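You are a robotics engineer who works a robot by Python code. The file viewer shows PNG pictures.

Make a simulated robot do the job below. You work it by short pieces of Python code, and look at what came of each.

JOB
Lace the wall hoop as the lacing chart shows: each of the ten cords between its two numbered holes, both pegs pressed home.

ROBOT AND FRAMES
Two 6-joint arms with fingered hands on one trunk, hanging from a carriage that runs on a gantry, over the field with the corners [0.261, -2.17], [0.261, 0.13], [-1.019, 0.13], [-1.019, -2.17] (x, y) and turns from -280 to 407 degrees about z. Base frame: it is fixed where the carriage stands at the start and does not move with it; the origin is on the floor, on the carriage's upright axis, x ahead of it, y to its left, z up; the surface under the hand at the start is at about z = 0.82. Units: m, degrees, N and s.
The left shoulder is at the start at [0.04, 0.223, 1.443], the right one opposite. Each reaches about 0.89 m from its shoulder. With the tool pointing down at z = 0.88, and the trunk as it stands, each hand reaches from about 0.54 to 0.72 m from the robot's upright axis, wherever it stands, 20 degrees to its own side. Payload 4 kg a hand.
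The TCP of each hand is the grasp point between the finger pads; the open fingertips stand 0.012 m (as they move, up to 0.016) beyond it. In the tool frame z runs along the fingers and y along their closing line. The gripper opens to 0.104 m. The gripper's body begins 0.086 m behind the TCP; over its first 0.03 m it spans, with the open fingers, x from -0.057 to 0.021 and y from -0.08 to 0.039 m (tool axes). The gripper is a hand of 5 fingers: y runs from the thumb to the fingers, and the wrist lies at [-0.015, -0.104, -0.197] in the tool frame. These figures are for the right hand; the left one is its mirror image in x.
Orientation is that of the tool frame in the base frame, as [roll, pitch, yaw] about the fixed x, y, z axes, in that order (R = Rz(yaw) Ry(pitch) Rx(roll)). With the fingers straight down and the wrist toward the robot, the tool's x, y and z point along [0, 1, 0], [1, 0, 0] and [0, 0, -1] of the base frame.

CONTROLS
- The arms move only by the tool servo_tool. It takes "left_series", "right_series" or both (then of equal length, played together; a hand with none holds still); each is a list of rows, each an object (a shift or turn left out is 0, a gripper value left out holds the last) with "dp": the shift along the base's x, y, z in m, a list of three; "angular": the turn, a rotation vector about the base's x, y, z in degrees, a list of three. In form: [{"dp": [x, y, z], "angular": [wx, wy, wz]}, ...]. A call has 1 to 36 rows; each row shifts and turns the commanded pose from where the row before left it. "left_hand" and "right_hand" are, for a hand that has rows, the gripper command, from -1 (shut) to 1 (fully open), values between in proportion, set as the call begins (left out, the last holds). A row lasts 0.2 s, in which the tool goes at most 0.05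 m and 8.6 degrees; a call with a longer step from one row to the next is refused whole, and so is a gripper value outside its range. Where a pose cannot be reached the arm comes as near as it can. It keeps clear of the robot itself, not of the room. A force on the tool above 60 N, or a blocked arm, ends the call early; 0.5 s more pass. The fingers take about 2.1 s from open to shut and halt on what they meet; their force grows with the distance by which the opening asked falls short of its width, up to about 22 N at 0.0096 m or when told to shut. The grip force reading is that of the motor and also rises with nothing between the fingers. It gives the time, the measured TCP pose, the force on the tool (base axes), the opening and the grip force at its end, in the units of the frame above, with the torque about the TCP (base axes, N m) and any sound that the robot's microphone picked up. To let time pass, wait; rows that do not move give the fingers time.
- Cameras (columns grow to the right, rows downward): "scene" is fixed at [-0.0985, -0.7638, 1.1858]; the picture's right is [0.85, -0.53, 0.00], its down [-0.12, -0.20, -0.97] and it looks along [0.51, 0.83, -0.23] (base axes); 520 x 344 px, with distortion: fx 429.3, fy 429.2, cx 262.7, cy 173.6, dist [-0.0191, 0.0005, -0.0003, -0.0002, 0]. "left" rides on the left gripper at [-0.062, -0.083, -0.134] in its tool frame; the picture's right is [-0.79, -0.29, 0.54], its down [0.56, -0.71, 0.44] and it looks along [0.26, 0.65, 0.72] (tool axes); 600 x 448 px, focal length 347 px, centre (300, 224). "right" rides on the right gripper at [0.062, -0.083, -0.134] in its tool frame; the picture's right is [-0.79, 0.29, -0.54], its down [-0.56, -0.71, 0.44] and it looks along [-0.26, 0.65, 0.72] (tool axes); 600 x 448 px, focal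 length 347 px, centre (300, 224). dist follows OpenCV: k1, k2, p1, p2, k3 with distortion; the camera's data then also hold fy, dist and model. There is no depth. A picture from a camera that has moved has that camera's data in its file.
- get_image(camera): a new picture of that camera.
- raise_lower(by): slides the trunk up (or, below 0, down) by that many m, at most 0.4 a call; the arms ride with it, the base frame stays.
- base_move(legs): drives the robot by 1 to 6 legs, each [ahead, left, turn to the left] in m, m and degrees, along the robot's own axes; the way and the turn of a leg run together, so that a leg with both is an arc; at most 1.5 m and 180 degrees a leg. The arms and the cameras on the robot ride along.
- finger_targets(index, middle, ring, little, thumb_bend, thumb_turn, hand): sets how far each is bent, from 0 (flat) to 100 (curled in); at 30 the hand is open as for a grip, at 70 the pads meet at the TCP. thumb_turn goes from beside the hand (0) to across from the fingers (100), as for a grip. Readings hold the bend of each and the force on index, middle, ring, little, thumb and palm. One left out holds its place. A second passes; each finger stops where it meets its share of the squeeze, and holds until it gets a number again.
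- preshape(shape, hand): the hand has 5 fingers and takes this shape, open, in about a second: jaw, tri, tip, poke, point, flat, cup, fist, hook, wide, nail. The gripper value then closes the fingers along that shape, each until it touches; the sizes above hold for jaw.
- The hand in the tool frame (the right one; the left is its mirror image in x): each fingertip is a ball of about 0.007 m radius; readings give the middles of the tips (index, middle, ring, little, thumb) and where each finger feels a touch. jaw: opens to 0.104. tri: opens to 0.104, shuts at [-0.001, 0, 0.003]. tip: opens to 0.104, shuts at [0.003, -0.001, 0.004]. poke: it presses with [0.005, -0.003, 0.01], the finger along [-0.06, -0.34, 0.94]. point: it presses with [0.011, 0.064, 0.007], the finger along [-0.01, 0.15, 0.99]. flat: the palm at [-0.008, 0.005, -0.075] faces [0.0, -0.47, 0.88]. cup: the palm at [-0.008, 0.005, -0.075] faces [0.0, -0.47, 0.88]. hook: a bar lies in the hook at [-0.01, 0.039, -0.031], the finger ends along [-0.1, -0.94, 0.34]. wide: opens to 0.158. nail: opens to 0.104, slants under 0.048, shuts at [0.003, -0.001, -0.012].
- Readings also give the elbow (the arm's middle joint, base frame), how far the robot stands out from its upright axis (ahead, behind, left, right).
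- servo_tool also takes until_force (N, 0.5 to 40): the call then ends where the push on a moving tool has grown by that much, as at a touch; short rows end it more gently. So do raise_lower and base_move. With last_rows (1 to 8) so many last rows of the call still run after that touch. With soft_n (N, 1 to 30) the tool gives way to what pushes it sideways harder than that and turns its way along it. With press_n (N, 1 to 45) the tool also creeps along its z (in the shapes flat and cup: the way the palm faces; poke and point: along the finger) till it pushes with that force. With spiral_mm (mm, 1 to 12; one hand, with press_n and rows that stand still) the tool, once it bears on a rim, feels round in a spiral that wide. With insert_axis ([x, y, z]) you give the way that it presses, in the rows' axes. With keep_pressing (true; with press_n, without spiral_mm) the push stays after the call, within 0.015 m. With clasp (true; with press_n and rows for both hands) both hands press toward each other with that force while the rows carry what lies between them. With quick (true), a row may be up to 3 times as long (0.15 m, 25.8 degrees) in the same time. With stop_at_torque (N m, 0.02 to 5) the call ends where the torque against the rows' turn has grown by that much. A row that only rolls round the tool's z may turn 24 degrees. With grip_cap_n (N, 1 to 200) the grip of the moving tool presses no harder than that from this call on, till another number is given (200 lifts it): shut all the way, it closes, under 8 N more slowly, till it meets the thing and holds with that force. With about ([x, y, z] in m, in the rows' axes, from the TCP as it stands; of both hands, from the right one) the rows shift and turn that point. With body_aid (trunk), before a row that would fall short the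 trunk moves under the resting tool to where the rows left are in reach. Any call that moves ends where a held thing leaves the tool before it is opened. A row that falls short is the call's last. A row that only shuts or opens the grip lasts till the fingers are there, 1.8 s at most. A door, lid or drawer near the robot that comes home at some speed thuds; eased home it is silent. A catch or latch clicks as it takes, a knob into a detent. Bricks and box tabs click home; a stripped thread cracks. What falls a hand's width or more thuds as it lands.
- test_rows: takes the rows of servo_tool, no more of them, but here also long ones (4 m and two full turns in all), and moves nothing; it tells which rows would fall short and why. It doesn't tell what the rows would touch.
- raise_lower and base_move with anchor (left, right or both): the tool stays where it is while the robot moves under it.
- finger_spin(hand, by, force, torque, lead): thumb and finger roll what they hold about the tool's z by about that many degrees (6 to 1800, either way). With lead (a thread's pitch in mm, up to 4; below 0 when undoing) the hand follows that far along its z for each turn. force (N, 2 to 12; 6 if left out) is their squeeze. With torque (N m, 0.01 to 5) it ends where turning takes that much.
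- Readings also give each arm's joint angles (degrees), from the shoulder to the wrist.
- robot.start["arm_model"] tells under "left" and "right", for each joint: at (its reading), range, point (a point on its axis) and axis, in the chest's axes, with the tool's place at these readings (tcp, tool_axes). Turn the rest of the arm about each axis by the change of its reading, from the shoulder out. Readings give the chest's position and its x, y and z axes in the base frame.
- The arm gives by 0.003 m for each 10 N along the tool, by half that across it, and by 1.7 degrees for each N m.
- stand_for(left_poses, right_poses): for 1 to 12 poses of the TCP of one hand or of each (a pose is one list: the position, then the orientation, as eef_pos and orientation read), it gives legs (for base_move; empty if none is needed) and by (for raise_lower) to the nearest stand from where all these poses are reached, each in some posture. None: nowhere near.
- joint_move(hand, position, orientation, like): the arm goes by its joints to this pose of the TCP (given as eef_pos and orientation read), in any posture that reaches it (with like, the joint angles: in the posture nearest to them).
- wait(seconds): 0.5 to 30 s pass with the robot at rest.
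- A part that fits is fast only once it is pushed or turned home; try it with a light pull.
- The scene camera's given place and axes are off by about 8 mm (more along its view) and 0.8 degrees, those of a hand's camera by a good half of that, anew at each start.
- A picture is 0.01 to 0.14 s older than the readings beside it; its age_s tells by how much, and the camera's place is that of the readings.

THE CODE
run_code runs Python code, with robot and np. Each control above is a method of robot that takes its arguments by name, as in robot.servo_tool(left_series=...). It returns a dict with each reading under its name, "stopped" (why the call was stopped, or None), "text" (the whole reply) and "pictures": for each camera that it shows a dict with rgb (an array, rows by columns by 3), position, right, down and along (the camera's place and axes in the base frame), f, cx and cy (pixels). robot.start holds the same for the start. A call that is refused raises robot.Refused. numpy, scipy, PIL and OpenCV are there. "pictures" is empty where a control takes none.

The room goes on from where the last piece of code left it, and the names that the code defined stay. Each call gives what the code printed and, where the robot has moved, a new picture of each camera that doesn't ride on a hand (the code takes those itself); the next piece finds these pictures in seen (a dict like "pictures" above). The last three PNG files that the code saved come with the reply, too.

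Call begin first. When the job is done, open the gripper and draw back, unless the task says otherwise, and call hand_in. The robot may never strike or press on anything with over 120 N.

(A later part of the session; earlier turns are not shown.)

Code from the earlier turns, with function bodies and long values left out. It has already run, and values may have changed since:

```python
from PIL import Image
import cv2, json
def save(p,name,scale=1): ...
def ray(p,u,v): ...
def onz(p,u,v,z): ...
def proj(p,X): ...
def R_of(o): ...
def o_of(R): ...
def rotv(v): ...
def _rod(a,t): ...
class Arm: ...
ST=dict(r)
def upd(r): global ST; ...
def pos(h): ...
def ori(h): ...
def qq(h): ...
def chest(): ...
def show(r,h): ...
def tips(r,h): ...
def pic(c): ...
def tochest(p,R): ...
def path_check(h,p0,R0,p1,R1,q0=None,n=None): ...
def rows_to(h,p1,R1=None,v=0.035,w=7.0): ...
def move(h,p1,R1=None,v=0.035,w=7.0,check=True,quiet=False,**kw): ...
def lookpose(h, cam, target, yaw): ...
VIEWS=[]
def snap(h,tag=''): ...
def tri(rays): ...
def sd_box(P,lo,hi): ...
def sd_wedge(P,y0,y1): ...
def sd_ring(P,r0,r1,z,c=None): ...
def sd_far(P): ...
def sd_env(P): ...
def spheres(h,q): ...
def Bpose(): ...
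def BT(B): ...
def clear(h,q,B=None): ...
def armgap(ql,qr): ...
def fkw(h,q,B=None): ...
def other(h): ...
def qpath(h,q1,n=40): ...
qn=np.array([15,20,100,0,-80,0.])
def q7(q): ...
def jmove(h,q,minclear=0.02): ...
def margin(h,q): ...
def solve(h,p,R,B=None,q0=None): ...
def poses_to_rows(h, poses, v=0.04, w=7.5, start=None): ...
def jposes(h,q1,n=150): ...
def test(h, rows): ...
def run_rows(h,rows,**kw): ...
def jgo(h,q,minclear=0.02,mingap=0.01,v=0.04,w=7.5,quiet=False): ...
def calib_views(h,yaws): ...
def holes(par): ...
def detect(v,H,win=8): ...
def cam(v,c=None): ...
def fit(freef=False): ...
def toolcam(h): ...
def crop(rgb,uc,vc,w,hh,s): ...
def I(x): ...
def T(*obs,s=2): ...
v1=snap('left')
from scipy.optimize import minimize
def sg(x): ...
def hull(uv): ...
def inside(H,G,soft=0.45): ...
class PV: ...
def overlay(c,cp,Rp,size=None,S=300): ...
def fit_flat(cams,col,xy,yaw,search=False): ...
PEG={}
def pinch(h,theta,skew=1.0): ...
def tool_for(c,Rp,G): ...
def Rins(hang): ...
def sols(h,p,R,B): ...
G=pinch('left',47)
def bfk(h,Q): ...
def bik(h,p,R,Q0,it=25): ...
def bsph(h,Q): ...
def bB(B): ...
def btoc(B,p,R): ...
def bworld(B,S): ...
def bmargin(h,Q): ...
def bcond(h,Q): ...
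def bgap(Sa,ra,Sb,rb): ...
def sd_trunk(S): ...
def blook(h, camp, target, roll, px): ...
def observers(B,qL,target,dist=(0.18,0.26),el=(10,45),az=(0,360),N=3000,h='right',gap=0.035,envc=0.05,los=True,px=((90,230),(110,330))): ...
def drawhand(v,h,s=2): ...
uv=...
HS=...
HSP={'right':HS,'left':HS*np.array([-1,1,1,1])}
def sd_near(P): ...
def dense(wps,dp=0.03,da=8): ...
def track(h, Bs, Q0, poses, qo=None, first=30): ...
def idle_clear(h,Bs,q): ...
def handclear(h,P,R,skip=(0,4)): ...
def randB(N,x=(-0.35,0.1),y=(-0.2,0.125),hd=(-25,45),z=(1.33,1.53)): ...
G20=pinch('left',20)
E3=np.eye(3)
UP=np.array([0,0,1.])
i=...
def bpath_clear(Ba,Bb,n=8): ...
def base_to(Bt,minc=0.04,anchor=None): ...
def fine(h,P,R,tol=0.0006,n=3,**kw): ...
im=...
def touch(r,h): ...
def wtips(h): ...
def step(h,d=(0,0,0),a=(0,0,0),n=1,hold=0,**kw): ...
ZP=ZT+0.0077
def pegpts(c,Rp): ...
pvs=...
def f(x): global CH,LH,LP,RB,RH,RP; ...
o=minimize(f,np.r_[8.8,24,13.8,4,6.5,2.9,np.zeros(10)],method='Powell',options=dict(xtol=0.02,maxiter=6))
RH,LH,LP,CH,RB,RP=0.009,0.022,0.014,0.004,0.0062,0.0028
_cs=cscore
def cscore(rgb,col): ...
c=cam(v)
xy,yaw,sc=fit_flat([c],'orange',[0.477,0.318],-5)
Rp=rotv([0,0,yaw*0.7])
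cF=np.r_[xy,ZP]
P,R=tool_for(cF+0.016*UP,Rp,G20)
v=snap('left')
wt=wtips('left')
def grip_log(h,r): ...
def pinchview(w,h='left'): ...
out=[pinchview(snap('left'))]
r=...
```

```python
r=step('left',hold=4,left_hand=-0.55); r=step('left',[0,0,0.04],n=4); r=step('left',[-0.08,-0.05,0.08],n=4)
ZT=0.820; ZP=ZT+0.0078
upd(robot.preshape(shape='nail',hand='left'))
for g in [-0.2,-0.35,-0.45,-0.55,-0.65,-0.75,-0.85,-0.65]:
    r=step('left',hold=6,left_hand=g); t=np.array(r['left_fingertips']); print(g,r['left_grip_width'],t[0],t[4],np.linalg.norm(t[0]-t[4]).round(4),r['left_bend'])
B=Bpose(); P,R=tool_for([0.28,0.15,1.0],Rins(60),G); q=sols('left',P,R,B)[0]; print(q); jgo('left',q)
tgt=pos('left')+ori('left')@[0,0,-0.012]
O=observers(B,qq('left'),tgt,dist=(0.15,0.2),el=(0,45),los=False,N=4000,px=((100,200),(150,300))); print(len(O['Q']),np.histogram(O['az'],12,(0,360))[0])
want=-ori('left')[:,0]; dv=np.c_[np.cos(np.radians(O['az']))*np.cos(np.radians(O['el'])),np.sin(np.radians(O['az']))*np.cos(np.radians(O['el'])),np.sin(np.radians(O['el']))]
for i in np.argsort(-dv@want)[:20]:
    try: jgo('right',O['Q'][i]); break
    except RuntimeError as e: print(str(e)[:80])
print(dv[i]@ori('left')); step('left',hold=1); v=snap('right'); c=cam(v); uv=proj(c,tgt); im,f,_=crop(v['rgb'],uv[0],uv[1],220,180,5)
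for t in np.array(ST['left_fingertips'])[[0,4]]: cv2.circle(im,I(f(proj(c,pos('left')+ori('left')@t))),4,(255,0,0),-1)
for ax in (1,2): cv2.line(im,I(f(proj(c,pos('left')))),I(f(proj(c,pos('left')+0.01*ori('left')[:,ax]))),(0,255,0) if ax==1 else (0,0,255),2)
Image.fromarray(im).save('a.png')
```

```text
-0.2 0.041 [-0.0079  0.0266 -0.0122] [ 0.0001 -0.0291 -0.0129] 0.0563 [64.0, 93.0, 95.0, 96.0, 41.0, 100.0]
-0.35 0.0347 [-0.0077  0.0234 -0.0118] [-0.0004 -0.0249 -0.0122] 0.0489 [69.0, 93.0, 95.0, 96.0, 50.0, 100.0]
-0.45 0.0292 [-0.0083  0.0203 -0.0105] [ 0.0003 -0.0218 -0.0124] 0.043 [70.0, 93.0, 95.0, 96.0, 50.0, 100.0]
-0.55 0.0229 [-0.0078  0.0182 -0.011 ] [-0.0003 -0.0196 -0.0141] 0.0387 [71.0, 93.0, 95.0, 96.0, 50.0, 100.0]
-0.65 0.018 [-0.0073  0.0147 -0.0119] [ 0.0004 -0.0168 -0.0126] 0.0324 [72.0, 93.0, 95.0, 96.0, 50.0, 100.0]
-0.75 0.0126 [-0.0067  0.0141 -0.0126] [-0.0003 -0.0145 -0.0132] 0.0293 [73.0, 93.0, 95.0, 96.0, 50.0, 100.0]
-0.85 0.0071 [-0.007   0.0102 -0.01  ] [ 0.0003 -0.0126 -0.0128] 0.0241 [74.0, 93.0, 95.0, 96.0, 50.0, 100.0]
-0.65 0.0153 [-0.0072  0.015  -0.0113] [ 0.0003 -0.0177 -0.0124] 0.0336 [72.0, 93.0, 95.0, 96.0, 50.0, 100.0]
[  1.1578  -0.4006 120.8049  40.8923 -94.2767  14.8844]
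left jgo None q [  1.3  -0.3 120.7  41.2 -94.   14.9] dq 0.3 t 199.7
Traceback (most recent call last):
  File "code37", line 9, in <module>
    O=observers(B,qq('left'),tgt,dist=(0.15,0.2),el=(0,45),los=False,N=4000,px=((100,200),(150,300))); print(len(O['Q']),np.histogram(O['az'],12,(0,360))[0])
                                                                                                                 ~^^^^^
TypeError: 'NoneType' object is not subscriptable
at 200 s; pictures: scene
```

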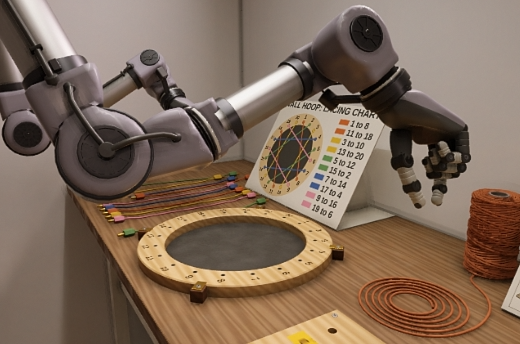

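```python
base_to([-0.17,0.0,-3,1.42]); B=Bpose(); tgt=pos('left')+ori('left')@[0,0,-0.012]; print(tgt,qq('left'))
O=observers(B,qq('left'),tgt,dist=(0.16,0.26),el=(-10,50),los=False,N=8000,gap=0.025,envc=0.04,px=((60,220),(100,350))); print(len(O['Q']),np.histogram(O['az'],12,(0,360))[0])
def azel(O): return np.c_[np.cos(np.radians(O['az']))*np.cos(np.radians(O['el'])),np.sin(np.radians(O['az']))*np.cos(np.radians(O['el'])),np.sin(np.radians(O['el']))]
want=-ori('left')[:,0]; dv=azel(O)
for i in np.argsort(-dv@want+O['d'])[:20]:
    try: jgo('right',O['Q'][i]); break
    except RuntimeError as e: print(str(e)[:80])
print(dv[i]@ori('left')); step('left',hold=1); v=snap('right'); c=cam(v); uv=proj(c,tgt); im,f,_=crop(v['rgb'],uv[0],uv[1],200,160,5)
for t in np.array(ST['left_fingertips'])[[0,4]]: cv2.circle(im,I(f(proj(c,pos('left')+ori('left')@t))),4,(255,0,0),-1)
for ax in (1,2): cv2.line(im,I(f(proj(c,pos('left')))),I(f(proj(c,pos('left')+0.01*ori('left')[:,ax]))),(0,255,0) if ax==1 else (0,0,255),2)
Image.fromarray(im).save('a.png')
```

```text
base [-0.169  0.    -3.015  1.418] clear 0.102
[0.2579 0.0928 1.0395] [  1.4  -0.2 121.   41.3 -94.3  15. ]
179 [  0   0   0   0   0   0   0   6 103  70   0   0]
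right jgo None q [ 13.9  -6.7  92.8  82.7 -84.7 -28.6] dq 0.5 t 205.5
[-0.9381  0.1664  0.3039]
at 206 s; pictures: scene, a.png
```

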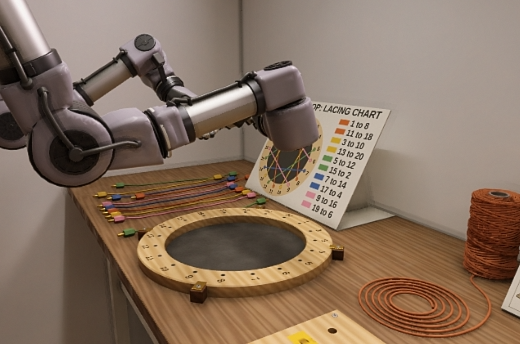

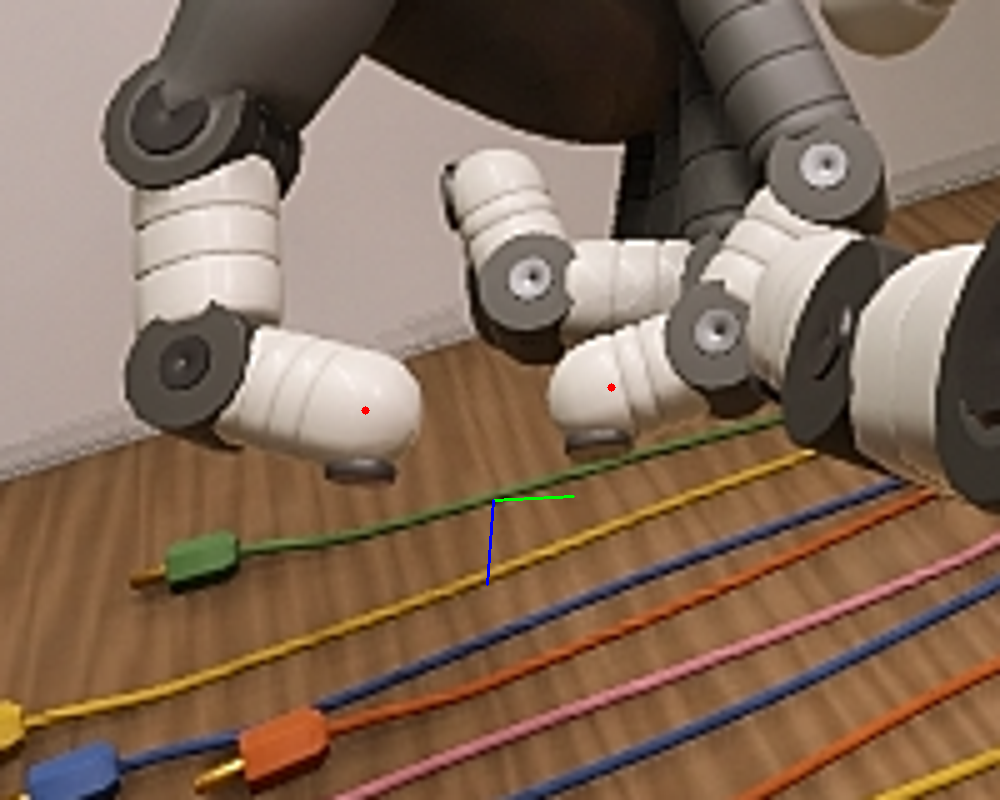

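```python
jgo('right',qn)
def pinch(h,theta,skew=1.0,shape='tip',roll=0.0):
    m=np.array([1,1,1]) if h=='left' else np.array([-1,1,1])
    u=np.array([-0.237*skew,0.971,0.0]); u/=np.linalg.norm(u); g=np.array([-0.0036,0.0,0.0035 if shape=='tip' else -0.0122])
    w=np.array([0,0,1.]); l=np.cross(u,w); t=np.radians(theta)
    a=np.cos(t)*l+np.sin(t)*w; dn=np.cos(t)*w-np.sin(t)*l
    dn=dn*np.cos(np.radians(roll))+u*np.sin(np.radians(roll))   # roll>0 lowers the index
    a=a*m; up=-dn*m; g=g*m
    return g,np.array([a,np.cross(up,a),up]).T
GN=pinch('left',40,0.7,'nail',2)
xy,yaw=PEG['green1F']; cG=np.r_[xy,ZP]; Rp=rotv([0,0,yaw])
wps=[tool_for(cG+0.09*UP-[0.03,0,0],Rp,GN),tool_for(cG+0.035*UP,Rp,GN),tool_for(cG,Rp,GN),tool_for(cG+0.1*UP,Rp,GN)]
print([handclear('left',*w) for w in wps])
def plan_stand(h,wps,seed,qo,N=500,near=0.3,**kw):
    Bs=randB(N,**kw); Bs[0]=Bpose(); T_=track(h,Bs,np.tile(seed,(N,1)),dense(wps),qo); sc=np.minimum(T_['score'],idle_clear(other(h),Bs,qo)/0.06)
    sc2=np.minimum(sc,1.0)-near*(np.linalg.norm((Bs-Bpose())*[1,1,0.005,1],axis=1)); sc2[0]+=0.1; i=np.argmax(sc2)
    print('stand',Bs[i].round(3),'score',sc[i].round(2),T_['Qs'][0][i].round(),T_['Qs'][-1][i].round(),[float(T_[k][i].round(3)) for k in ('mg','cd','cl','gp','q2')])
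    return Bs[i],T_['Qs'][0][i],sc[i]
B,q0,sc=plan_stand('left',wps,[10,15,75,65,-50,-120.],qn)
move('left',pos('left')+[0,0.03,0.03])
base_to(B); q,e=solve('left',*wps[0],None,q0); jgo('left',q); step('left',hold=3,left_hand=-0.45)
move('left',*wps[1]); v=snap('left'); c=cam(v); xy,yaw,sc=fit_flat([c],'green',xy,yaw); print(xy,yaw,sc)
save(v,'a.png',1.5); Image.fromarray(overlay(c,np.r_[xy,ZP],rotv([0,0,yaw]),S=400)).save('b.png')
```

```text
right jgo None q [ 14.9  20.2 100.4   0.2 -80.3   0.2] dq 0.4 t 209.5
[(np.float64(0.0685), 1), (np.float64(0.0304), 1), (np.float64(-0.0046), 1), (np.float64(0.0721), 1)]
stand [-0.169  0.    -3.015  1.418] score 0.95 [ 14.   4.  83.  40. -53. -97.] [ 20.   4.  77.  41. -53. -98.] [26.819, 0.057, 0.08, 0.11, 3.819]
left stop None err mm [-1.2 -0.8 -0.5] deg [ 0.1 -0.1 -0. ] q [  2.2   8.9 125.   49.4 -94.2  21.9] F [-0.5, 0.5, 0.1]
base [-0.169 -0.    -3.015  1.418] clear 0.131
left jgo None q [ 14.3   3.8  82.7  40.4 -53.5 -96.8] dq 0.1 t 213.6
left stop None err mm [-0.   0.2  0.9] deg [-0.   0.   0.2] q [  22.2    4.    62.4   48.2  -44.9 -108.7] F [-0.2, 0.6, 0.2]
[0.476  0.1876] 4.512903667074852 5.552607416085926
at 216 s; pictures: scene, a.png, b.png
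```

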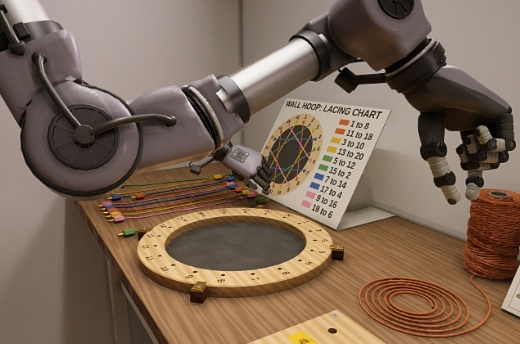

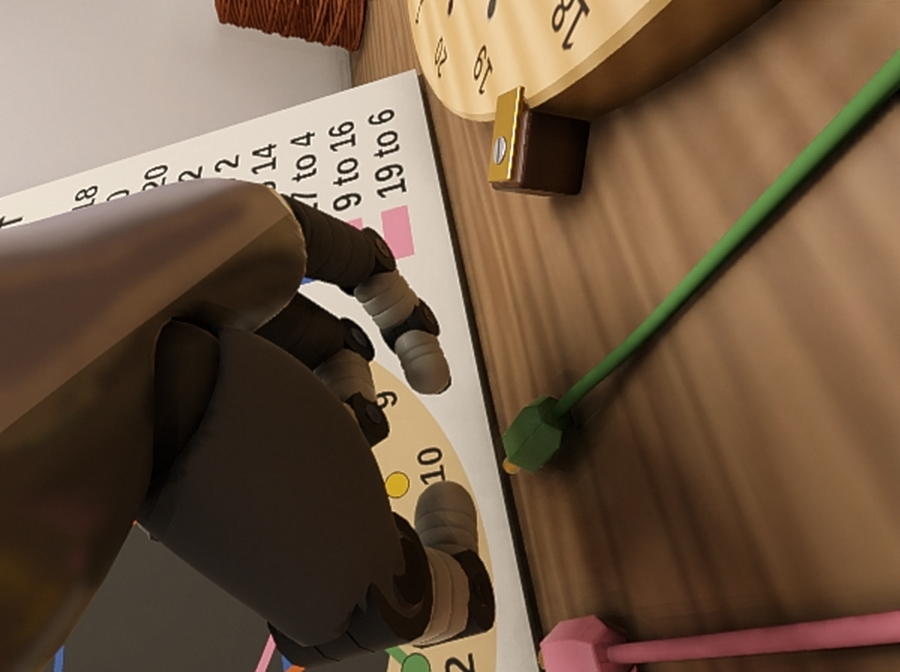

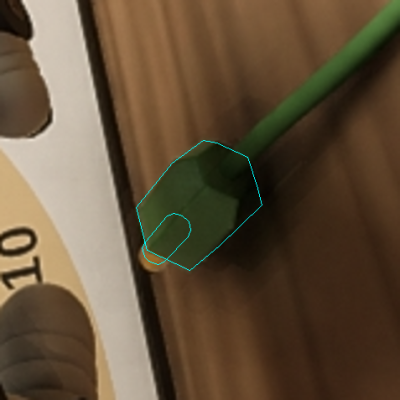

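```python
cG=np.r_[xy,ZP]; Rp=rotv([0,0,yaw])
move('left',*tool_for(cG+0.016*UP,Rp,GN))
r=step('left',[0,0,-0.011],n=4,hold=1,until_force=3)
for k in range(8):
    r=step('left',[0,0,-0.001],hold=2); print(wtips('left').round(4).tolist(),r['left_mean force'],r['left_finger forces'],touch(r,'left'))
    if max(r['left_finger forces'])>1.5: break
tips(r,'left'); v=snap('left'); save(v,'a.png',1.5)
```

```text
left stop None err mm [-0.5 -0.6 -1.3] deg [-0.2 -0.  -0.2] q [  25.8    4.5   53.5   54.2  -43.2 -117. ] F [0.2, -1.0, -0.7]
[[0.4788, 0.1673, 0.8306], [0.4742, 0.2115, 0.8336]] [-0.65, -0.05, -0.15] [0.0, 0.0, 0.0, 0.0, 0.0, 0.0] []
[[0.477, 0.1664, 0.8272], [0.4724, 0.2106, 0.8302]] [0.68, -0.43, -0.32] [0.0, 0.0, 0.1, 0.0, 0.0, 0.1] []
[[0.4771, 0.1664, 0.8274], [0.4725, 0.2106, 0.8304]] [-0.11, -0.2, -0.15] [0.0, 0.1, 0.0, 0.0, 0.0, 0.1] []
[[0.4773, 0.169, 0.8277], [0.4734, 0.2116, 0.8303]] [-0.35, -0.21, 1.19] [2.5, 0.0, 0.0, 0.1, 0.1, 0.0] ['left_touch: [[-0.0114, 0.0163, -0.0052], -, -, -, -]']
[71.0, 93.0, 95.0, 96.0, 50.0, 100.0] [[-0.0075, 0.0196, -0.0119], [0.0105, -0.004, -0.047], [0.0265, -0.0072, -0.0551], [0.0427, -0.0102, -0.0621], [-0.0001, -0.0226, -0.0132]] 0.0283
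at 221 s; pictures: scene, a.png
```

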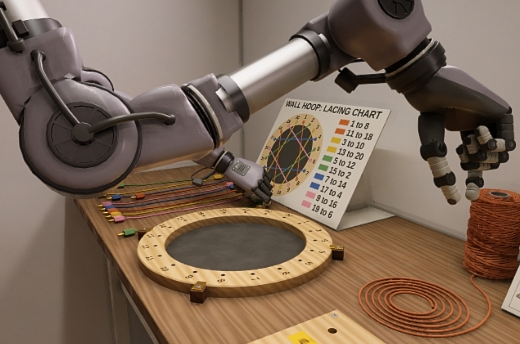

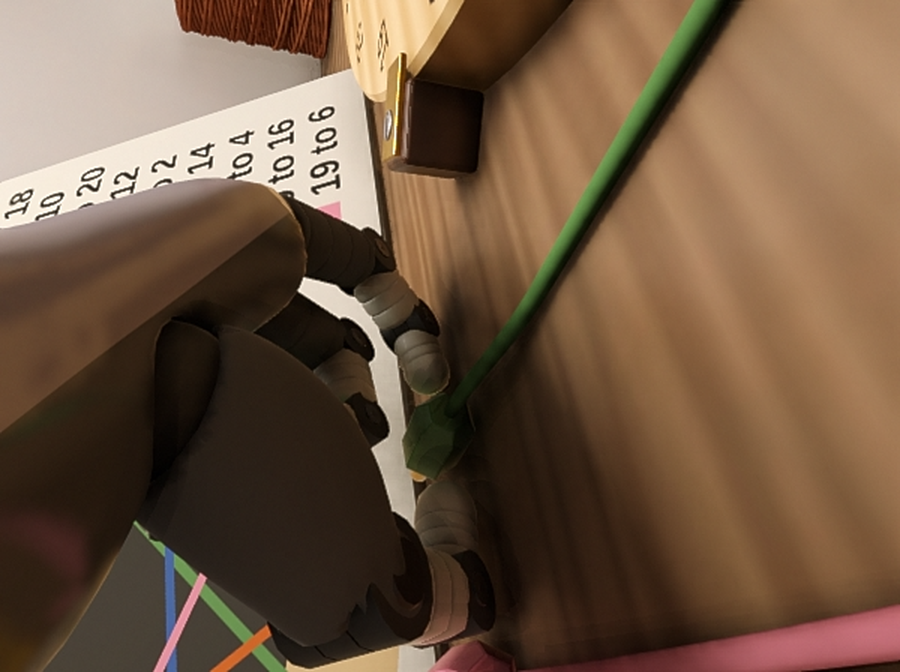

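```python
wt=wtips('left'); ax=Rp[:,0]
r=step('left',[0,0,0.0004],-2.0*ax,n=1,hold=2,about=(wt[0]-pos('left')).tolist()); print(wtips('left').round(4).tolist(),r['left_mean force'],r['left_finger forces'],touch(r,'left'))
r=step('left',hold=2,left_hand=-1,grip_cap_n=5); grip_log('left',r)
def pinchview(w,h='left',v0=300,a=1.5):
    im,f,_=crop(w['rgb'],300,v0,120,120,3); tc=toolcam(h)
    for t,rr in zip(w['tips'][[0,4]],(0.007,0.0085)): cv2.circle(im,I(f(proj(tc,t))),int(3*rr*346.8/((t-tc['position'])@tc['along'])),(255,0,0),1)
    return cv2.convertScaleAbs(im,alpha=a)
out=[pinchview(snap('left'),v0=290,a=2)]
for dz in (0.004,0.008,0.015):
    r=step('left',[0,0,dz],n=2,hold=2); grip_log('left',r); out.append(pinchview(snap('left'),v0=290,a=2))
Image.fromarray(np.hstack(out)).save('a.png')
```

```text
[[0.4782, 0.1694, 0.8273], [0.4745, 0.2121, 0.8284]] [-0.57, -0.35, 2.17] [2.2, 0.0, 0.0, 0.0, 0.0, 0.0] ['left_touch: [[-0.0101, 0.0161, -0.0048], -, -, -, -]']
t 222.9 w 0.0142 gf 3.0 ff [3.3, 0.0, 0.0, 0.0, 2.6, 0.1] F [-0.35, -0.29, 1.29] [-0.0069  0.012  -0.012 ] [-0.0012 -0.0171 -0.0132] ['left_touch: [[-0.007, 0.0071, -0.0113], -, -, -, [-0.0031, -0.0108, -0.0119]]'] None
t 223.8 w 0.014 gf 3.2 ff [2.6, 0.0, 0.0, 0.1, 2.5, 0.0] F [-0.1, -0.14, -0.34] [-0.0069  0.012  -0.012 ] [-0.0012 -0.0171 -0.0132] ['left_touch: [[-0.0055, 0.007, -0.0118], -, -, -, [-0.0031, -0.011, -0.0122]]'] None
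t 224.7 w 0.0133 gf 2.5 ff [2.5, 0.0, 0.0, 0.1, 2.3, 0.0] F [-0.5, 0.25, -0.49] [-0.0069  0.012  -0.012 ] [ 0.0004 -0.0164 -0.0131] ['left_touch: [[-0.0063, 0.006, -0.011], -, -, -, [-0.0042, -0.0117, -0.011]]'] None
t 225.6 w 0.0116 gf 3.1 ff [2.6, 0.1, 0.0, 0.0, 2.6, 0.0] F [-0.08, -0.38, 0.13] [-0.0077  0.0106 -0.0124] [-0.0005 -0.0158 -0.0132] ['left_touch: [[-0.0058, 0.0055, -0.0123], -, -, -, [-0.0016, -0.0104, -0.0105]]'] None
at 226 s; pictures: scene, a.png
```

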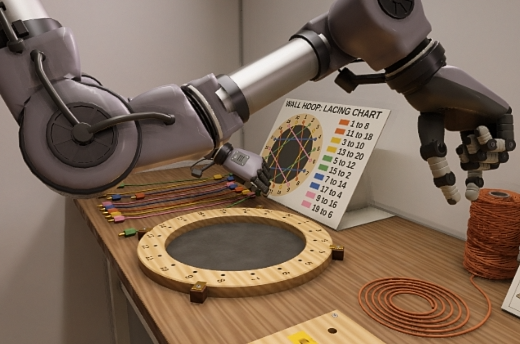

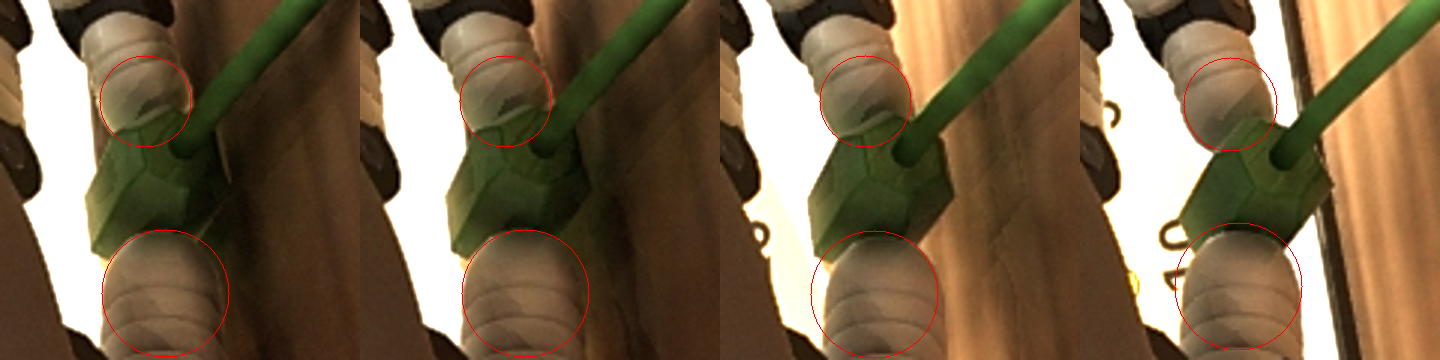

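```python
out=[]
r=upd(robot.wait(seconds=5)); grip_log('left',r); out.append(pinchview(snap('left'),v0=290,a=2))
r=upd(robot.wait(seconds=10)); grip_log('left',r); out.append(pinchview(snap('left'),v0=290,a=2))
r=step('left',hold=5,left_hand=-1,grip_cap_n=10); grip_log('left',r); out.append(pinchview(snap('left'),v0=290,a=2))
r=upd(robot.wait(seconds=10)); grip_log('left',r); out.append(pinchview(snap('left'),v0=290,a=2))
Image.fromarray(np.hstack(out)).save('a.png')
```

```text
t 230.6 w 0.0116 gf 2.6 ff [2.6, 0.0, 0.1, 0.0, 2.5, 0.1] F [-0.05, -0.03, -0.14] [-0.0077  0.0106 -0.0124] [-0.0005 -0.0158 -0.0132] ['left_touch: [[-0.0064, 0.0052, -0.0121], -, -, -, [-0.0014, -0.0095, -0.0108]]'] None
t 240.6 w 0.0115 gf 3.1 ff [2.7, 0.1, 0.1, 0.0, 2.7, 0.0] F [-0.08, -0.01, -0.03] [-0.0077  0.0106 -0.0124] [-0.0011 -0.0161 -0.0134] ['left_touch: [[-0.0057, 0.0049, -0.0123], -, -, -, [-0.003, -0.0094, -0.0116]]'] None
t 241.9 w 0.0112 gf 4.2 ff [3.7, 0.1, 0.0, 0.0, 3.8, 0.0] F [-0.07, 0.17, -0.15] [-0.0077  0.0106 -0.0124] [ 0.     -0.0157 -0.0127] ['left_touch: [[-0.0056, 0.0051, -0.0126], -, -, -, [-0.0021, -0.0101, -0.0114]]'] None
t 251.9 w 0.0112 gf 4.3 ff [4.5, 0.0, 0.0, 0.0, 4.4, 0.0] F [-0.1, 0.01, -0.1] [-0.0077  0.0106 -0.0124] [ 0.     -0.0157 -0.0127] ['left_touch: [[-0.0042, 0.005, -0.0118], -, -, -, [-0.0028, -0.0104, -0.0106]]'] None
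at 252 s; pictures: scene, a.png
```

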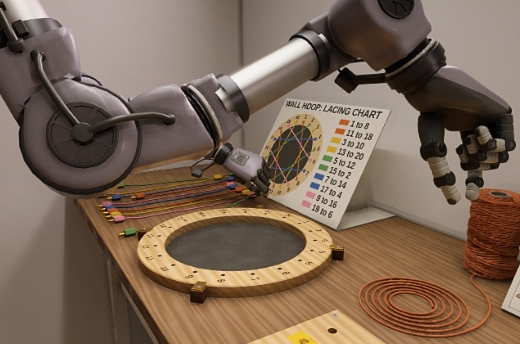

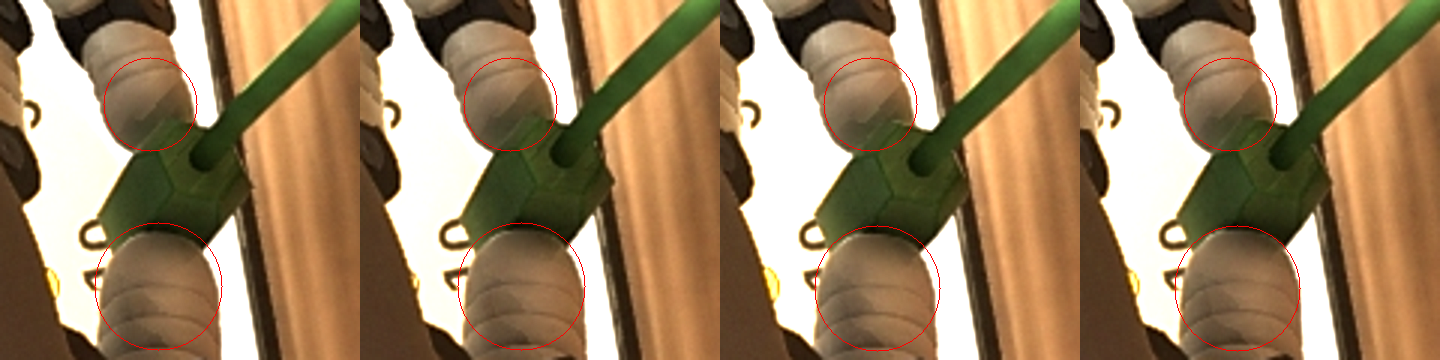

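```python
r=step('left',[0,0,-0.025],n=6,hold=1,until_force=3); grip_log('left',r); print(wtips('left'))
r=step('left',hold=5,left_hand=-0.45); r=step('left',[0,0,0.035],n=4)
v=snap('left'); xy,yaw,sc=fit_flat([cam(v)],'green',cG[:2],5); PEG['green1F']=(xy,yaw); print(xy,yaw,sc)
r=step('left',[-0.03,0.02,0.05],n=3)
upd(robot.preshape(shape='tip',hand='left')); step('left',hold=5,left_hand=-0.55)
GT=pinch('left',20,1.0,'tip',2.5)
cF=np.r_[0.478,0.317,ZP]
wps=[tool_for(cF+0.09*UP-[0.03,0,0],E3,GT),tool_for(cF+0.035*UP,E3,GT),tool_for(cF,E3,GT),tool_for(cF-[0.06,0,0],E3,GT),tool_for(cF-[0.06,0,0],E3,pinch('left',48,0.7,'nail',2)),tool_for(cF+[-0.06,0,0.3],E3,pinch('left',48,0.7,'nail',2))]
B,q0,sc=plan_stand('left',wps,[10,15,75,65,-50,-120.],qn)
base_to(B); q,e=solve('left',*wps[0],None,q0); jgo('left',q); move('left',*wps[1])
v=snap('left'); c=cam(v); xy,yaw,sc=fit_flat([c],'orange',cF[:2],0); print(xy,yaw,sc)
Image.fromarray(overlay(c,np.r_[xy,ZP],rotv([0,0,yaw]),S=400)).save('b.png')
```

```text
t 253.8 w 0.0106 gf 8.6 ff [5.7, 0.0, 0.0, 0.1, 6.1, 0.0] F [-0.1, 0.9, 2.8] [-0.0077  0.0106 -0.0124] [ 0.0002 -0.0153 -0.0131] ['left_touch: [[-0.0054, 0.0061, -0.0111], -, -, -, [-0.002, -0.0091, -0.0113]]'] None
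[[0.4756 0.1792 0.8293]
 [0.4758 0.2062 0.832 ]]
[0.4741 0.1899] 0.15096501829737008 5.777551472769546
stand [ -0.163   0.096 -12.135   1.422] score 1.01 [ 14.  22.  85.  52. -68. -77.] [ -2.  41. 124.  52. -52. -64.] [20.328, 0.061, 0.067, 0.162, 17.09]
base [ -0.163   0.095 -12.07    1.42 ] clear 0.053
left jgo None q [ 13.5  22.   85.5  52.4 -67.8 -76.8] dq 0.4 t 266.9
left stop None err mm [1.6 1.  0.6] deg [ 0.   0.4 -0.1] q [ 22.9  18.3  64.   53.  -62.3 -89.1] F [-0.3, 1.3, 0.2]
[0.4792 0.3182] -1.0536498271762866 6.0231200727253995
at 268 s; pictures: scene, b.png
```

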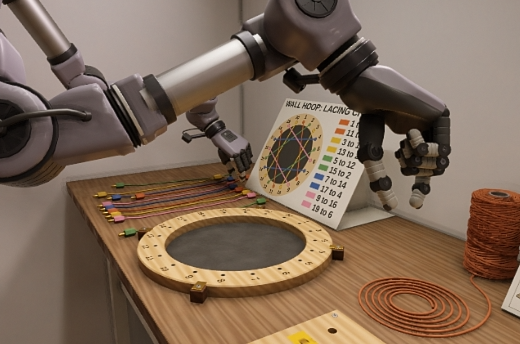

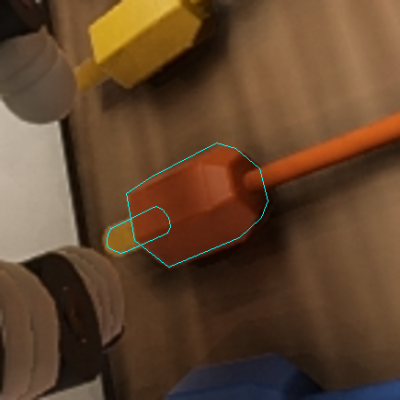

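```python
def descend(h,c,Rp,G,thr=0.8,z0=0.0045):
    move(h,*tool_for(c+0.016*UP,Rp,G),quiet=True)
    r=step(h,[0,0,z0-0.016],n=4,hold=1,until_force=3)
    for k in range(9):
        if max(r[h+'_finger forces'])>thr: break
        r=step(h,[0,0,-0.001],hold=1)
    print('down',wtips(h).round(4).tolist(),r[h+'_finger forces'],touch(r,h)); return r
cF=np.r_[xy,ZP]
r=descend('left',cF,rotv([0,0,yaw]),GT,z0=0.006)
r=step('left',[0,0,0.0008],hold=1); r=step('left',hold=3,left_hand=-1,grip_cap_n=3); grip_log('left',r)
r=step('left',[-0.025,0,0],n=8,hold=1,until_force=6); grip_log('left',r)
v=snap('left'); save(v,'a.png',1.5); s=pic('scene'); Image.fromarray(crop(s['rgb'],170,200,200,100,5)[0]).save('b.png')
```

```text
down [[0.4788, 0.3001, 0.8288], [0.4772, 0.3376, 0.8301]] [1.9, 0.0, 0.0, 0.1, 0.0, 0.1] ['left_touch: [[-0.011, 0.0175, 0.0121], -, -, -, -]']
t 274.9 w 0.0091 gf 2.7 ff [6.0, 0.0, 0.0, 0.0, 3.6, 0.1] F [-0.33, -0.87, 3.61] [-0.0068  0.0136  0.0045] [-0.0001 -0.0156  0.0029] ['left_touch: [[-0.0062, 0.0098, 0.0078], -, -, -, [-0.0021, -0.0105, 0.0055]]'] None
t 277.2 w 0.0103 gf 2.9 ff [4.9, 0.0, 0.1, 0.1, 4.4, 0.0] F [1.0, 0.1, 3.0] [-0.0061  0.0125  0.0051] [-0.0001 -0.0156  0.0029] ['left_touch: [[-0.0065, 0.0084, 0.0072], -, -, -, [-0.0016, -0.0099, 0.0057]]'] None
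at 277 s; pictures: scene, a.png, b.png
```

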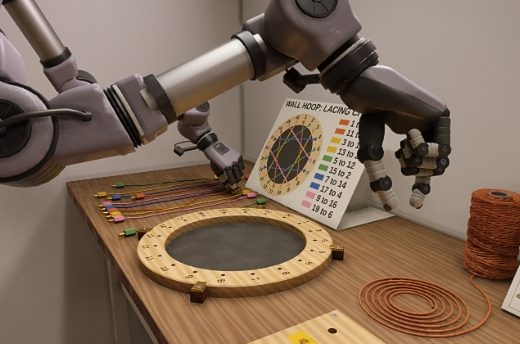

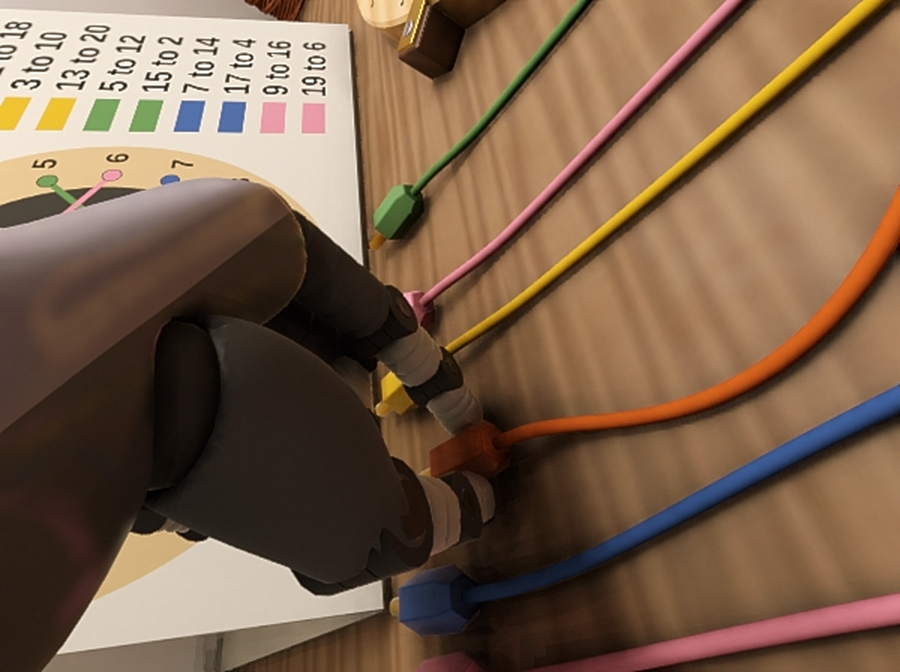

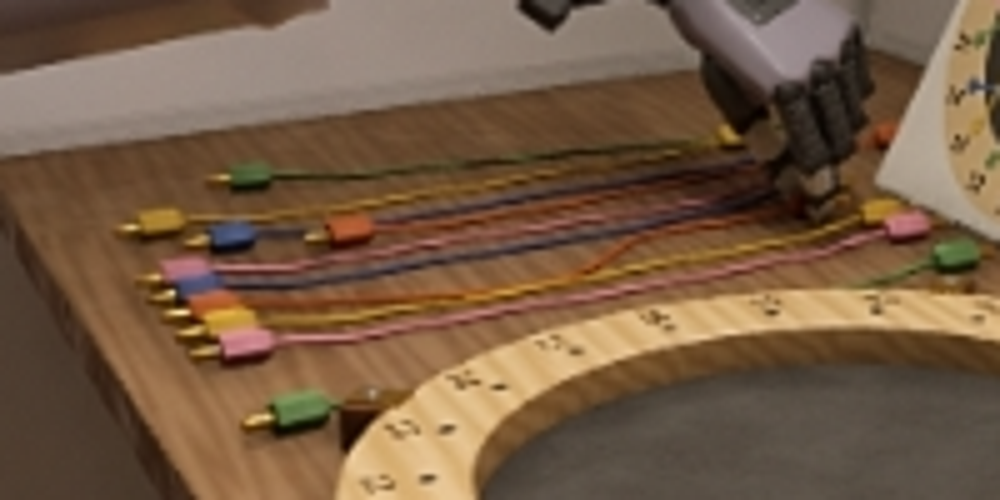

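```python
r=step('left',[-0.025,-0.003,0],n=8,hold=1,until_force=6); grip_log('left',r)
r=step('left',hold=4,left_hand=-0.5); r=step('left',[0,0,0.04],n=4)
upd(robot.preshape(shape='nail',hand='left')); step('left',hold=4,left_hand=-0.48)
v=snap('left'); c=cam(v); xy,yaw,sc=fit_flat([c],'orange',cF[:2]+[-0.05,-0.003],0); print(xy,yaw,sc)
save(v,'a.png',1.5); Image.fromarray(overlay(c,np.r_[xy,ZP],rotv([0,0,yaw]),S=400)).save('b.png')
```

```text
t 279.2 w 0.0104 gf 2.9 ff [4.1, 0.1, 0.0, 0.0, 4.4, 0.1] F [0.6, 0.5, 1.8] [-0.0061  0.0125  0.0051] [-0.0001 -0.0156  0.0029] ['left_touch: [[-0.0059, 0.0078, 0.0059], -, -, -, [-0.0023, -0.0104, 0.0045]]'] None
[0.4332 0.3163] -10.224983990629653 6.622542409249526
at 286 s; pictures: scene, a.png, b.png
```

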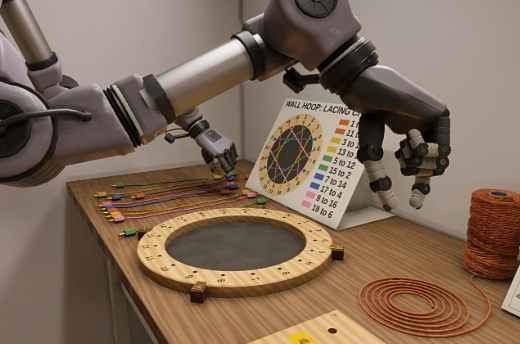

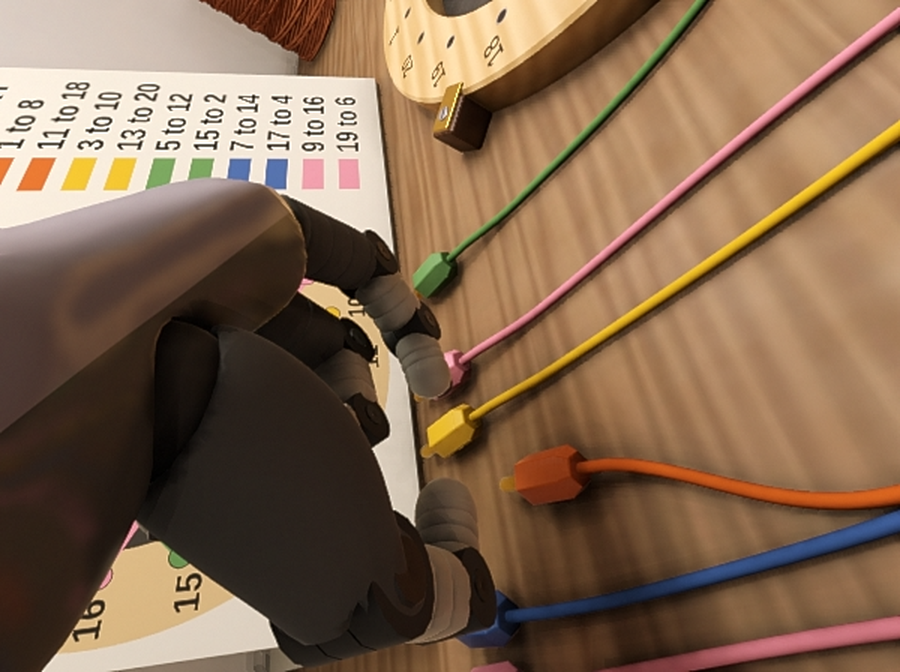

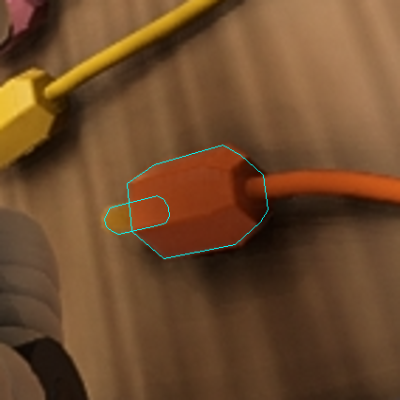

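```python
HS_TIP=HS.copy(); HS_NAIL=HS.copy()
HS_NAIL[:7]=[[0.007,0.0147,-0.012,0.007],[0.008,0.03,-0.019,0.008],[0.01,0.043,-0.038,0.01],[0.011,0.037,-0.072,0.014],[0,-0.017,-0.0126,0.0085],[0,-0.038,-0.017,0.0095],[0,-0.044,-0.046,0.013]]
def setshape(h,sh,g,do=True):
    if do: upd(robot.preshape(shape=sh,hand=h)); step(h,hold=4,**{h+'_hand':g})
    HSP[h]=(HS_NAIL if sh=='nail' else HS_TIP)*np.array([-1 if h=='left' else 1,1,1,1])
setshape('left','nail',-0.48,do=False)
GN=pinch('left',52,0.7,'nail',1.0)
cF=np.r_[xy,ZP]; Rp=rotv([0,0,yaw]); print(handclear('left',*tool_for(cF,Rp,GN),skip=(0,1,4,5)))
move('left',*tool_for(cF+0.03*UP,Rp,GN)); v=snap('left'); c=cam(v); xy2,yaw2,sc=fit_flat([c,cam(VIEWS[-2])],'orange',xy,yaw); print(xy2,yaw2,sc)
cF=np.r_[xy2,ZP]; Rp=rotv([0,0,yaw2])
r=descend('left',cF,Rp,GN)
v=snap('left'); save(v,'a.png',1.5)
```

```text
(np.float64(0.0118), 18)
left stop None err mm [-0.7 -0.4 -0.7] deg [0.1 0.2 0.3] q [   6.6   24.1   71.6   88.9  -45.6 -138.5] F [-0.6, 0.1, -0.2]
[0.4331 0.3162] -11.458760808528666 2.2373295635244883
down [[0.4297, 0.2983, 0.8267], [0.4375, 0.3395, 0.8291]] [1.6, 0.0, 0.0, 0.0, 0.0, 0.0] ['left_touch: [[-0.011, 0.0149, -0.0048], -, -, -, -]']
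at 292 s; pictures: scene, a.png
```

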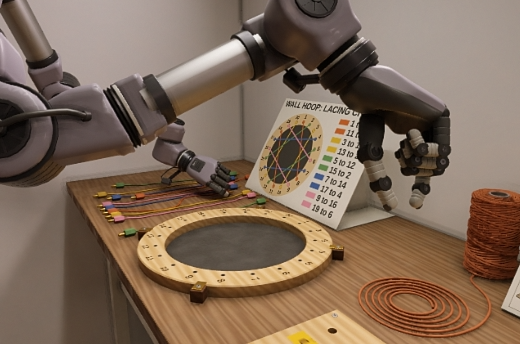

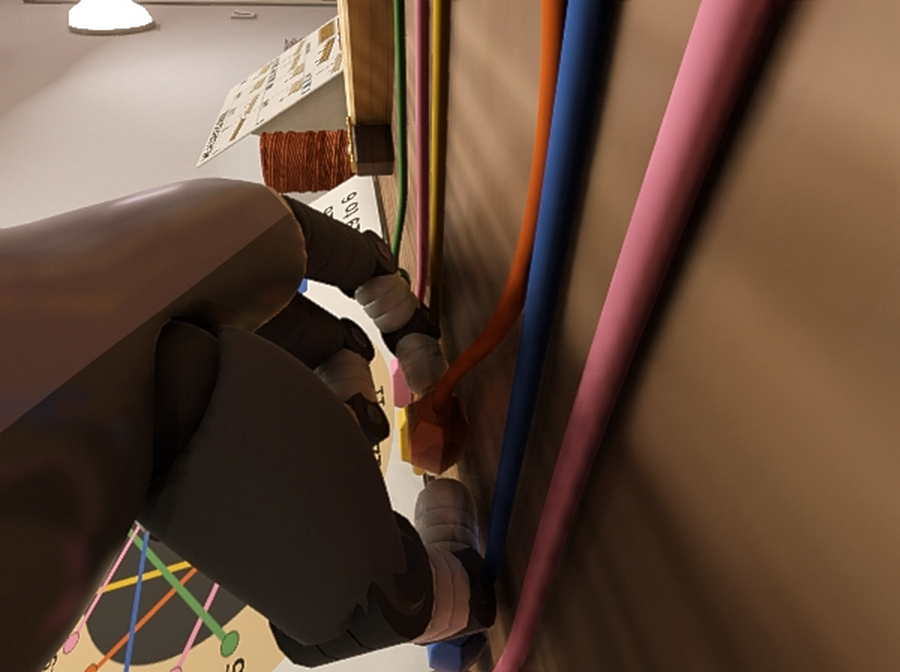

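```python
r=step('left',[0,0,0.0004],hold=1); r=step('left',hold=2,left_hand=-1,grip_cap_n=5); grip_log('left',r)
out=[pinchview(snap('left'),v0=290,a=2)]
for dz in (0.004,0.008,0.018):
    r=step('left',[0,0,dz],n=2,hold=2); grip_log('left',r); out.append(pinchview(snap('left'),v0=290,a=2))
Image.fromarray(np.hstack(out)).save('a.png')
```

```text
t 294.7 w 0.0131 gf 5.2 ff [5.9, 0.0, 0.0, 0.0, 3.2, 0.0] F [0.01, -0.78, 2.91] [-0.0069  0.0112 -0.0123] [-0.0013 -0.0164 -0.0124] ['left_touch: [[-0.007, 0.0059, -0.0103], -, -, -, [-0.0026, -0.0097, -0.0129]]'] None
t 295.7 w 0.0117 gf 3.7 ff [2.9, 0.1, 0.1, 0.1, 2.9, 0.0] F [0.19, 0.04, -0.33] [-0.0073  0.0108 -0.0118] [-0.0004 -0.0158 -0.0124] ['left_touch: [[-0.005, 0.0057, -0.0124], -, -, -, [-0.0034, -0.0101, -0.0127]]'] None
t 296.6 w 0.0115 gf 2.9 ff [3.1, 0.0, 0.1, 0.0, 3.1, 0.1] F [0.21, -0.32, 0.08] [-0.0073  0.0108 -0.0118] [-0.0004 -0.0158 -0.0124] ['left_touch: [[-0.0053, 0.0069, -0.0118], -, -, -, [-0.0029, -0.0098, -0.0129]]'] None
t 297.5 w 0.0115 gf 3.0 ff [3.0, 0.0, 0.0, 0.1, 3.1, 0.0] F [-0.08, -0.02, 0.18] [-0.0073  0.0108 -0.0118] [-0.0004 -0.0158 -0.0124] ['left_touch: [[-0.005, 0.0064, -0.0116], -, -, -, [-0.0028, -0.0101, -0.0115]]'] None
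at 298 s; pictures: scene, a.png
```

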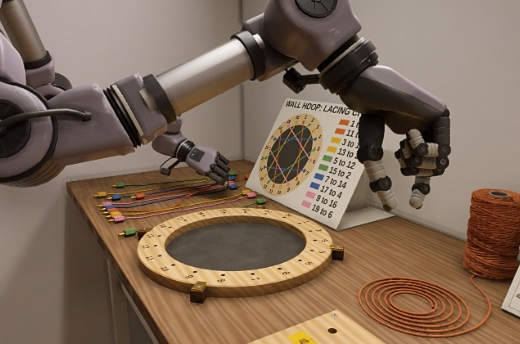

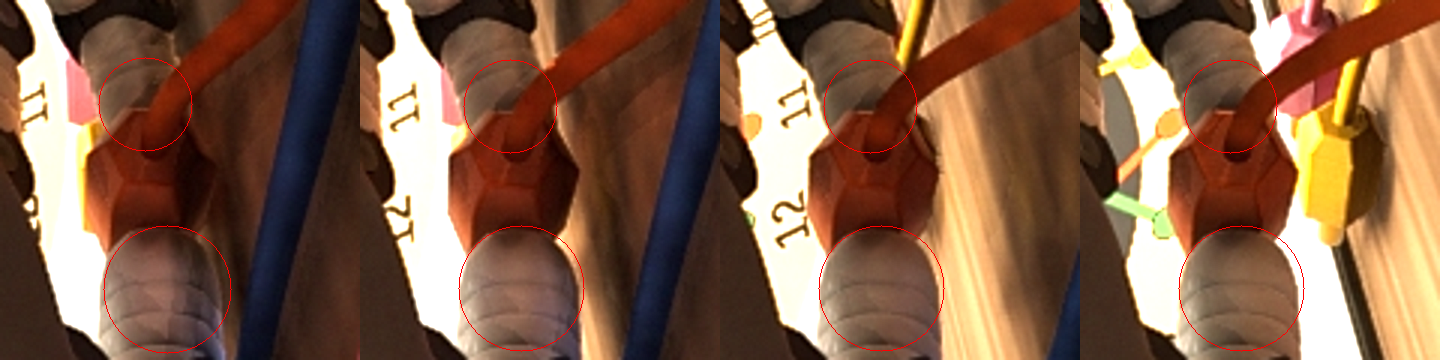

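```python
r=step('left',[0,0,0.05],n=4,left_hand=-1,grip_cap_n=12); grip_log('left',r)
r=upd(robot.raise_lower(by=0.11)); print(Bpose(),pos('left'))
P=pos('left').copy(); P[:2]+=[-0.06,0]; P[2]=1.15
r=move('left',P,v=0.012); grip_log('left',r)
s=pic('scene'); Image.fromarray(crop(s['rgb'],170,130,260,260,3)[0]).save('b.png')
```

```text
t 298.9 w 0.0105 gf 5.9 ff [5.0, 0.0, 0.0, 0.1, 5.0, 0.0] F [0.1, 0.3, -0.4] [-0.0072  0.0102 -0.0116] [-0.0001 -0.0157 -0.0134] ['left_touch: [[-0.0043, 0.0064, -0.0117], -, -, -, [-0.0019, -0.0104, -0.0123]]'] None
[ -0.1642   0.0941 -12.0876   1.5304] [0.4445 0.3141 1.0127]
left stop None err mm [-1.2  1.2  1.4] deg [-0.1 -0.  -0.1] q [-13.8  45.9 118.6  75.  -36.7 -93.2] F [0.2, -0.5, 0.3]
t 303.9 w 0.0105 gf 5.7 ff [4.9, 0.1, 0.0, 0.0, 5.0, 0.1] F [0.2, -0.5, 0.3] [-0.0072  0.0102 -0.0116] [-0.0001 -0.0157 -0.0134] ['left_touch: [[-0.0055, 0.0056, -0.0121], -, -, -, [-0.0022, -0.0105, -0.0124]]'] None
at 304 s; pictures: scene, b.png
```

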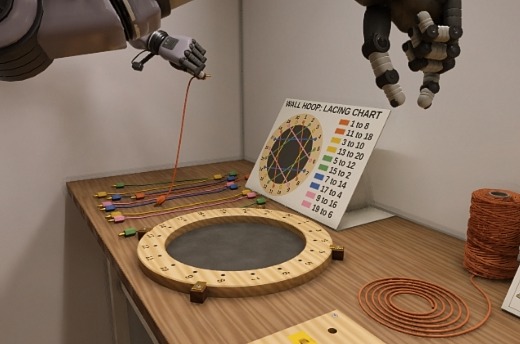

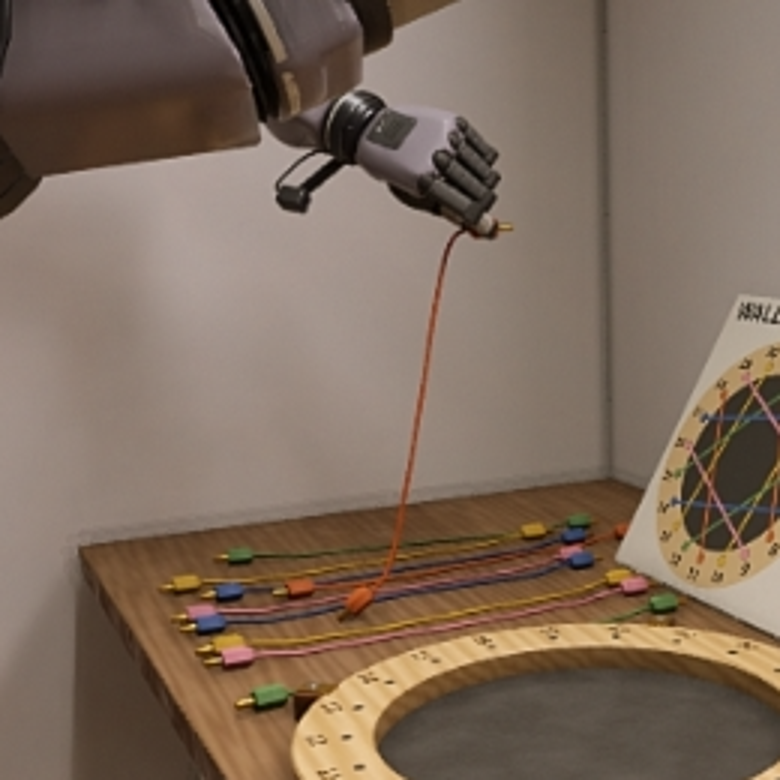

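```python
P=pos('left').copy(); P+=[-0.035,0,0.035]
r=move('left',P,v=0.004); P[2]+=0.03; r=move('left',P,v=0.004); grip_log('left',r)
def blob(p,uv,col,w=25):
    x0,y0=int(uv[0]-w),int(uv[1]-w); s=cscore(p['rgb'][y0:y0+2*w,x0:x0+2*w],col); m=cv2.GaussianBlur(np.clip(s,0,1),(0,0),2.0); j=np.unravel_index(m.argmax(),m.shape)
    yy,xx=np.mgrid[:m.shape[0],:m.shape[1]]; wt=np.clip(m-0.6*m.max(),0,1)*(np.hypot(yy-j[0],xx-j[1])<8)
    return np.array([(wt*xx).sum()/wt.sum()+x0,(wt*yy).sum()/wt.sum()+y0])
ims=[]
for k in range(10):
    r=upd(robot.wait(seconds=0.5 if k%2==0 else 0.8)); s=pic('scene'); ims.append(crop(s['rgb'],182,180,50,70,3)[0])
Image.fromarray(np.hstack(ims)).save('b.png')
```

```text
left stop None err mm [ 2.4 -0.2  0.1] deg [0. 0. 0.] q [-24.8  59.  128.3  68.4 -23.9 -78.6] F [0.0, -0.2, 0.0]
left stop None err mm [-1.1  0.7  0.3] deg [0. 0. 0.] q [-29.9  69.7 131.3  58.7 -14.8 -62.7] F [0.3, -0.3, -0.6]
t 310.2 w 0.0096 gf 5.1 ff [5.4, 0.0, 0.0, 0.1, 5.5, 0.0] F [0.3, -0.3, -0.6] [-0.0072  0.0102 -0.0116] [-0.0013 -0.0159 -0.011 ] ['left_touch: [[-0.0039, 0.0053, -0.0111], -, -, -, [-0.0013, -0.011, -0.0115]]'] None
at 317 s; pictures: scene, b.png
```

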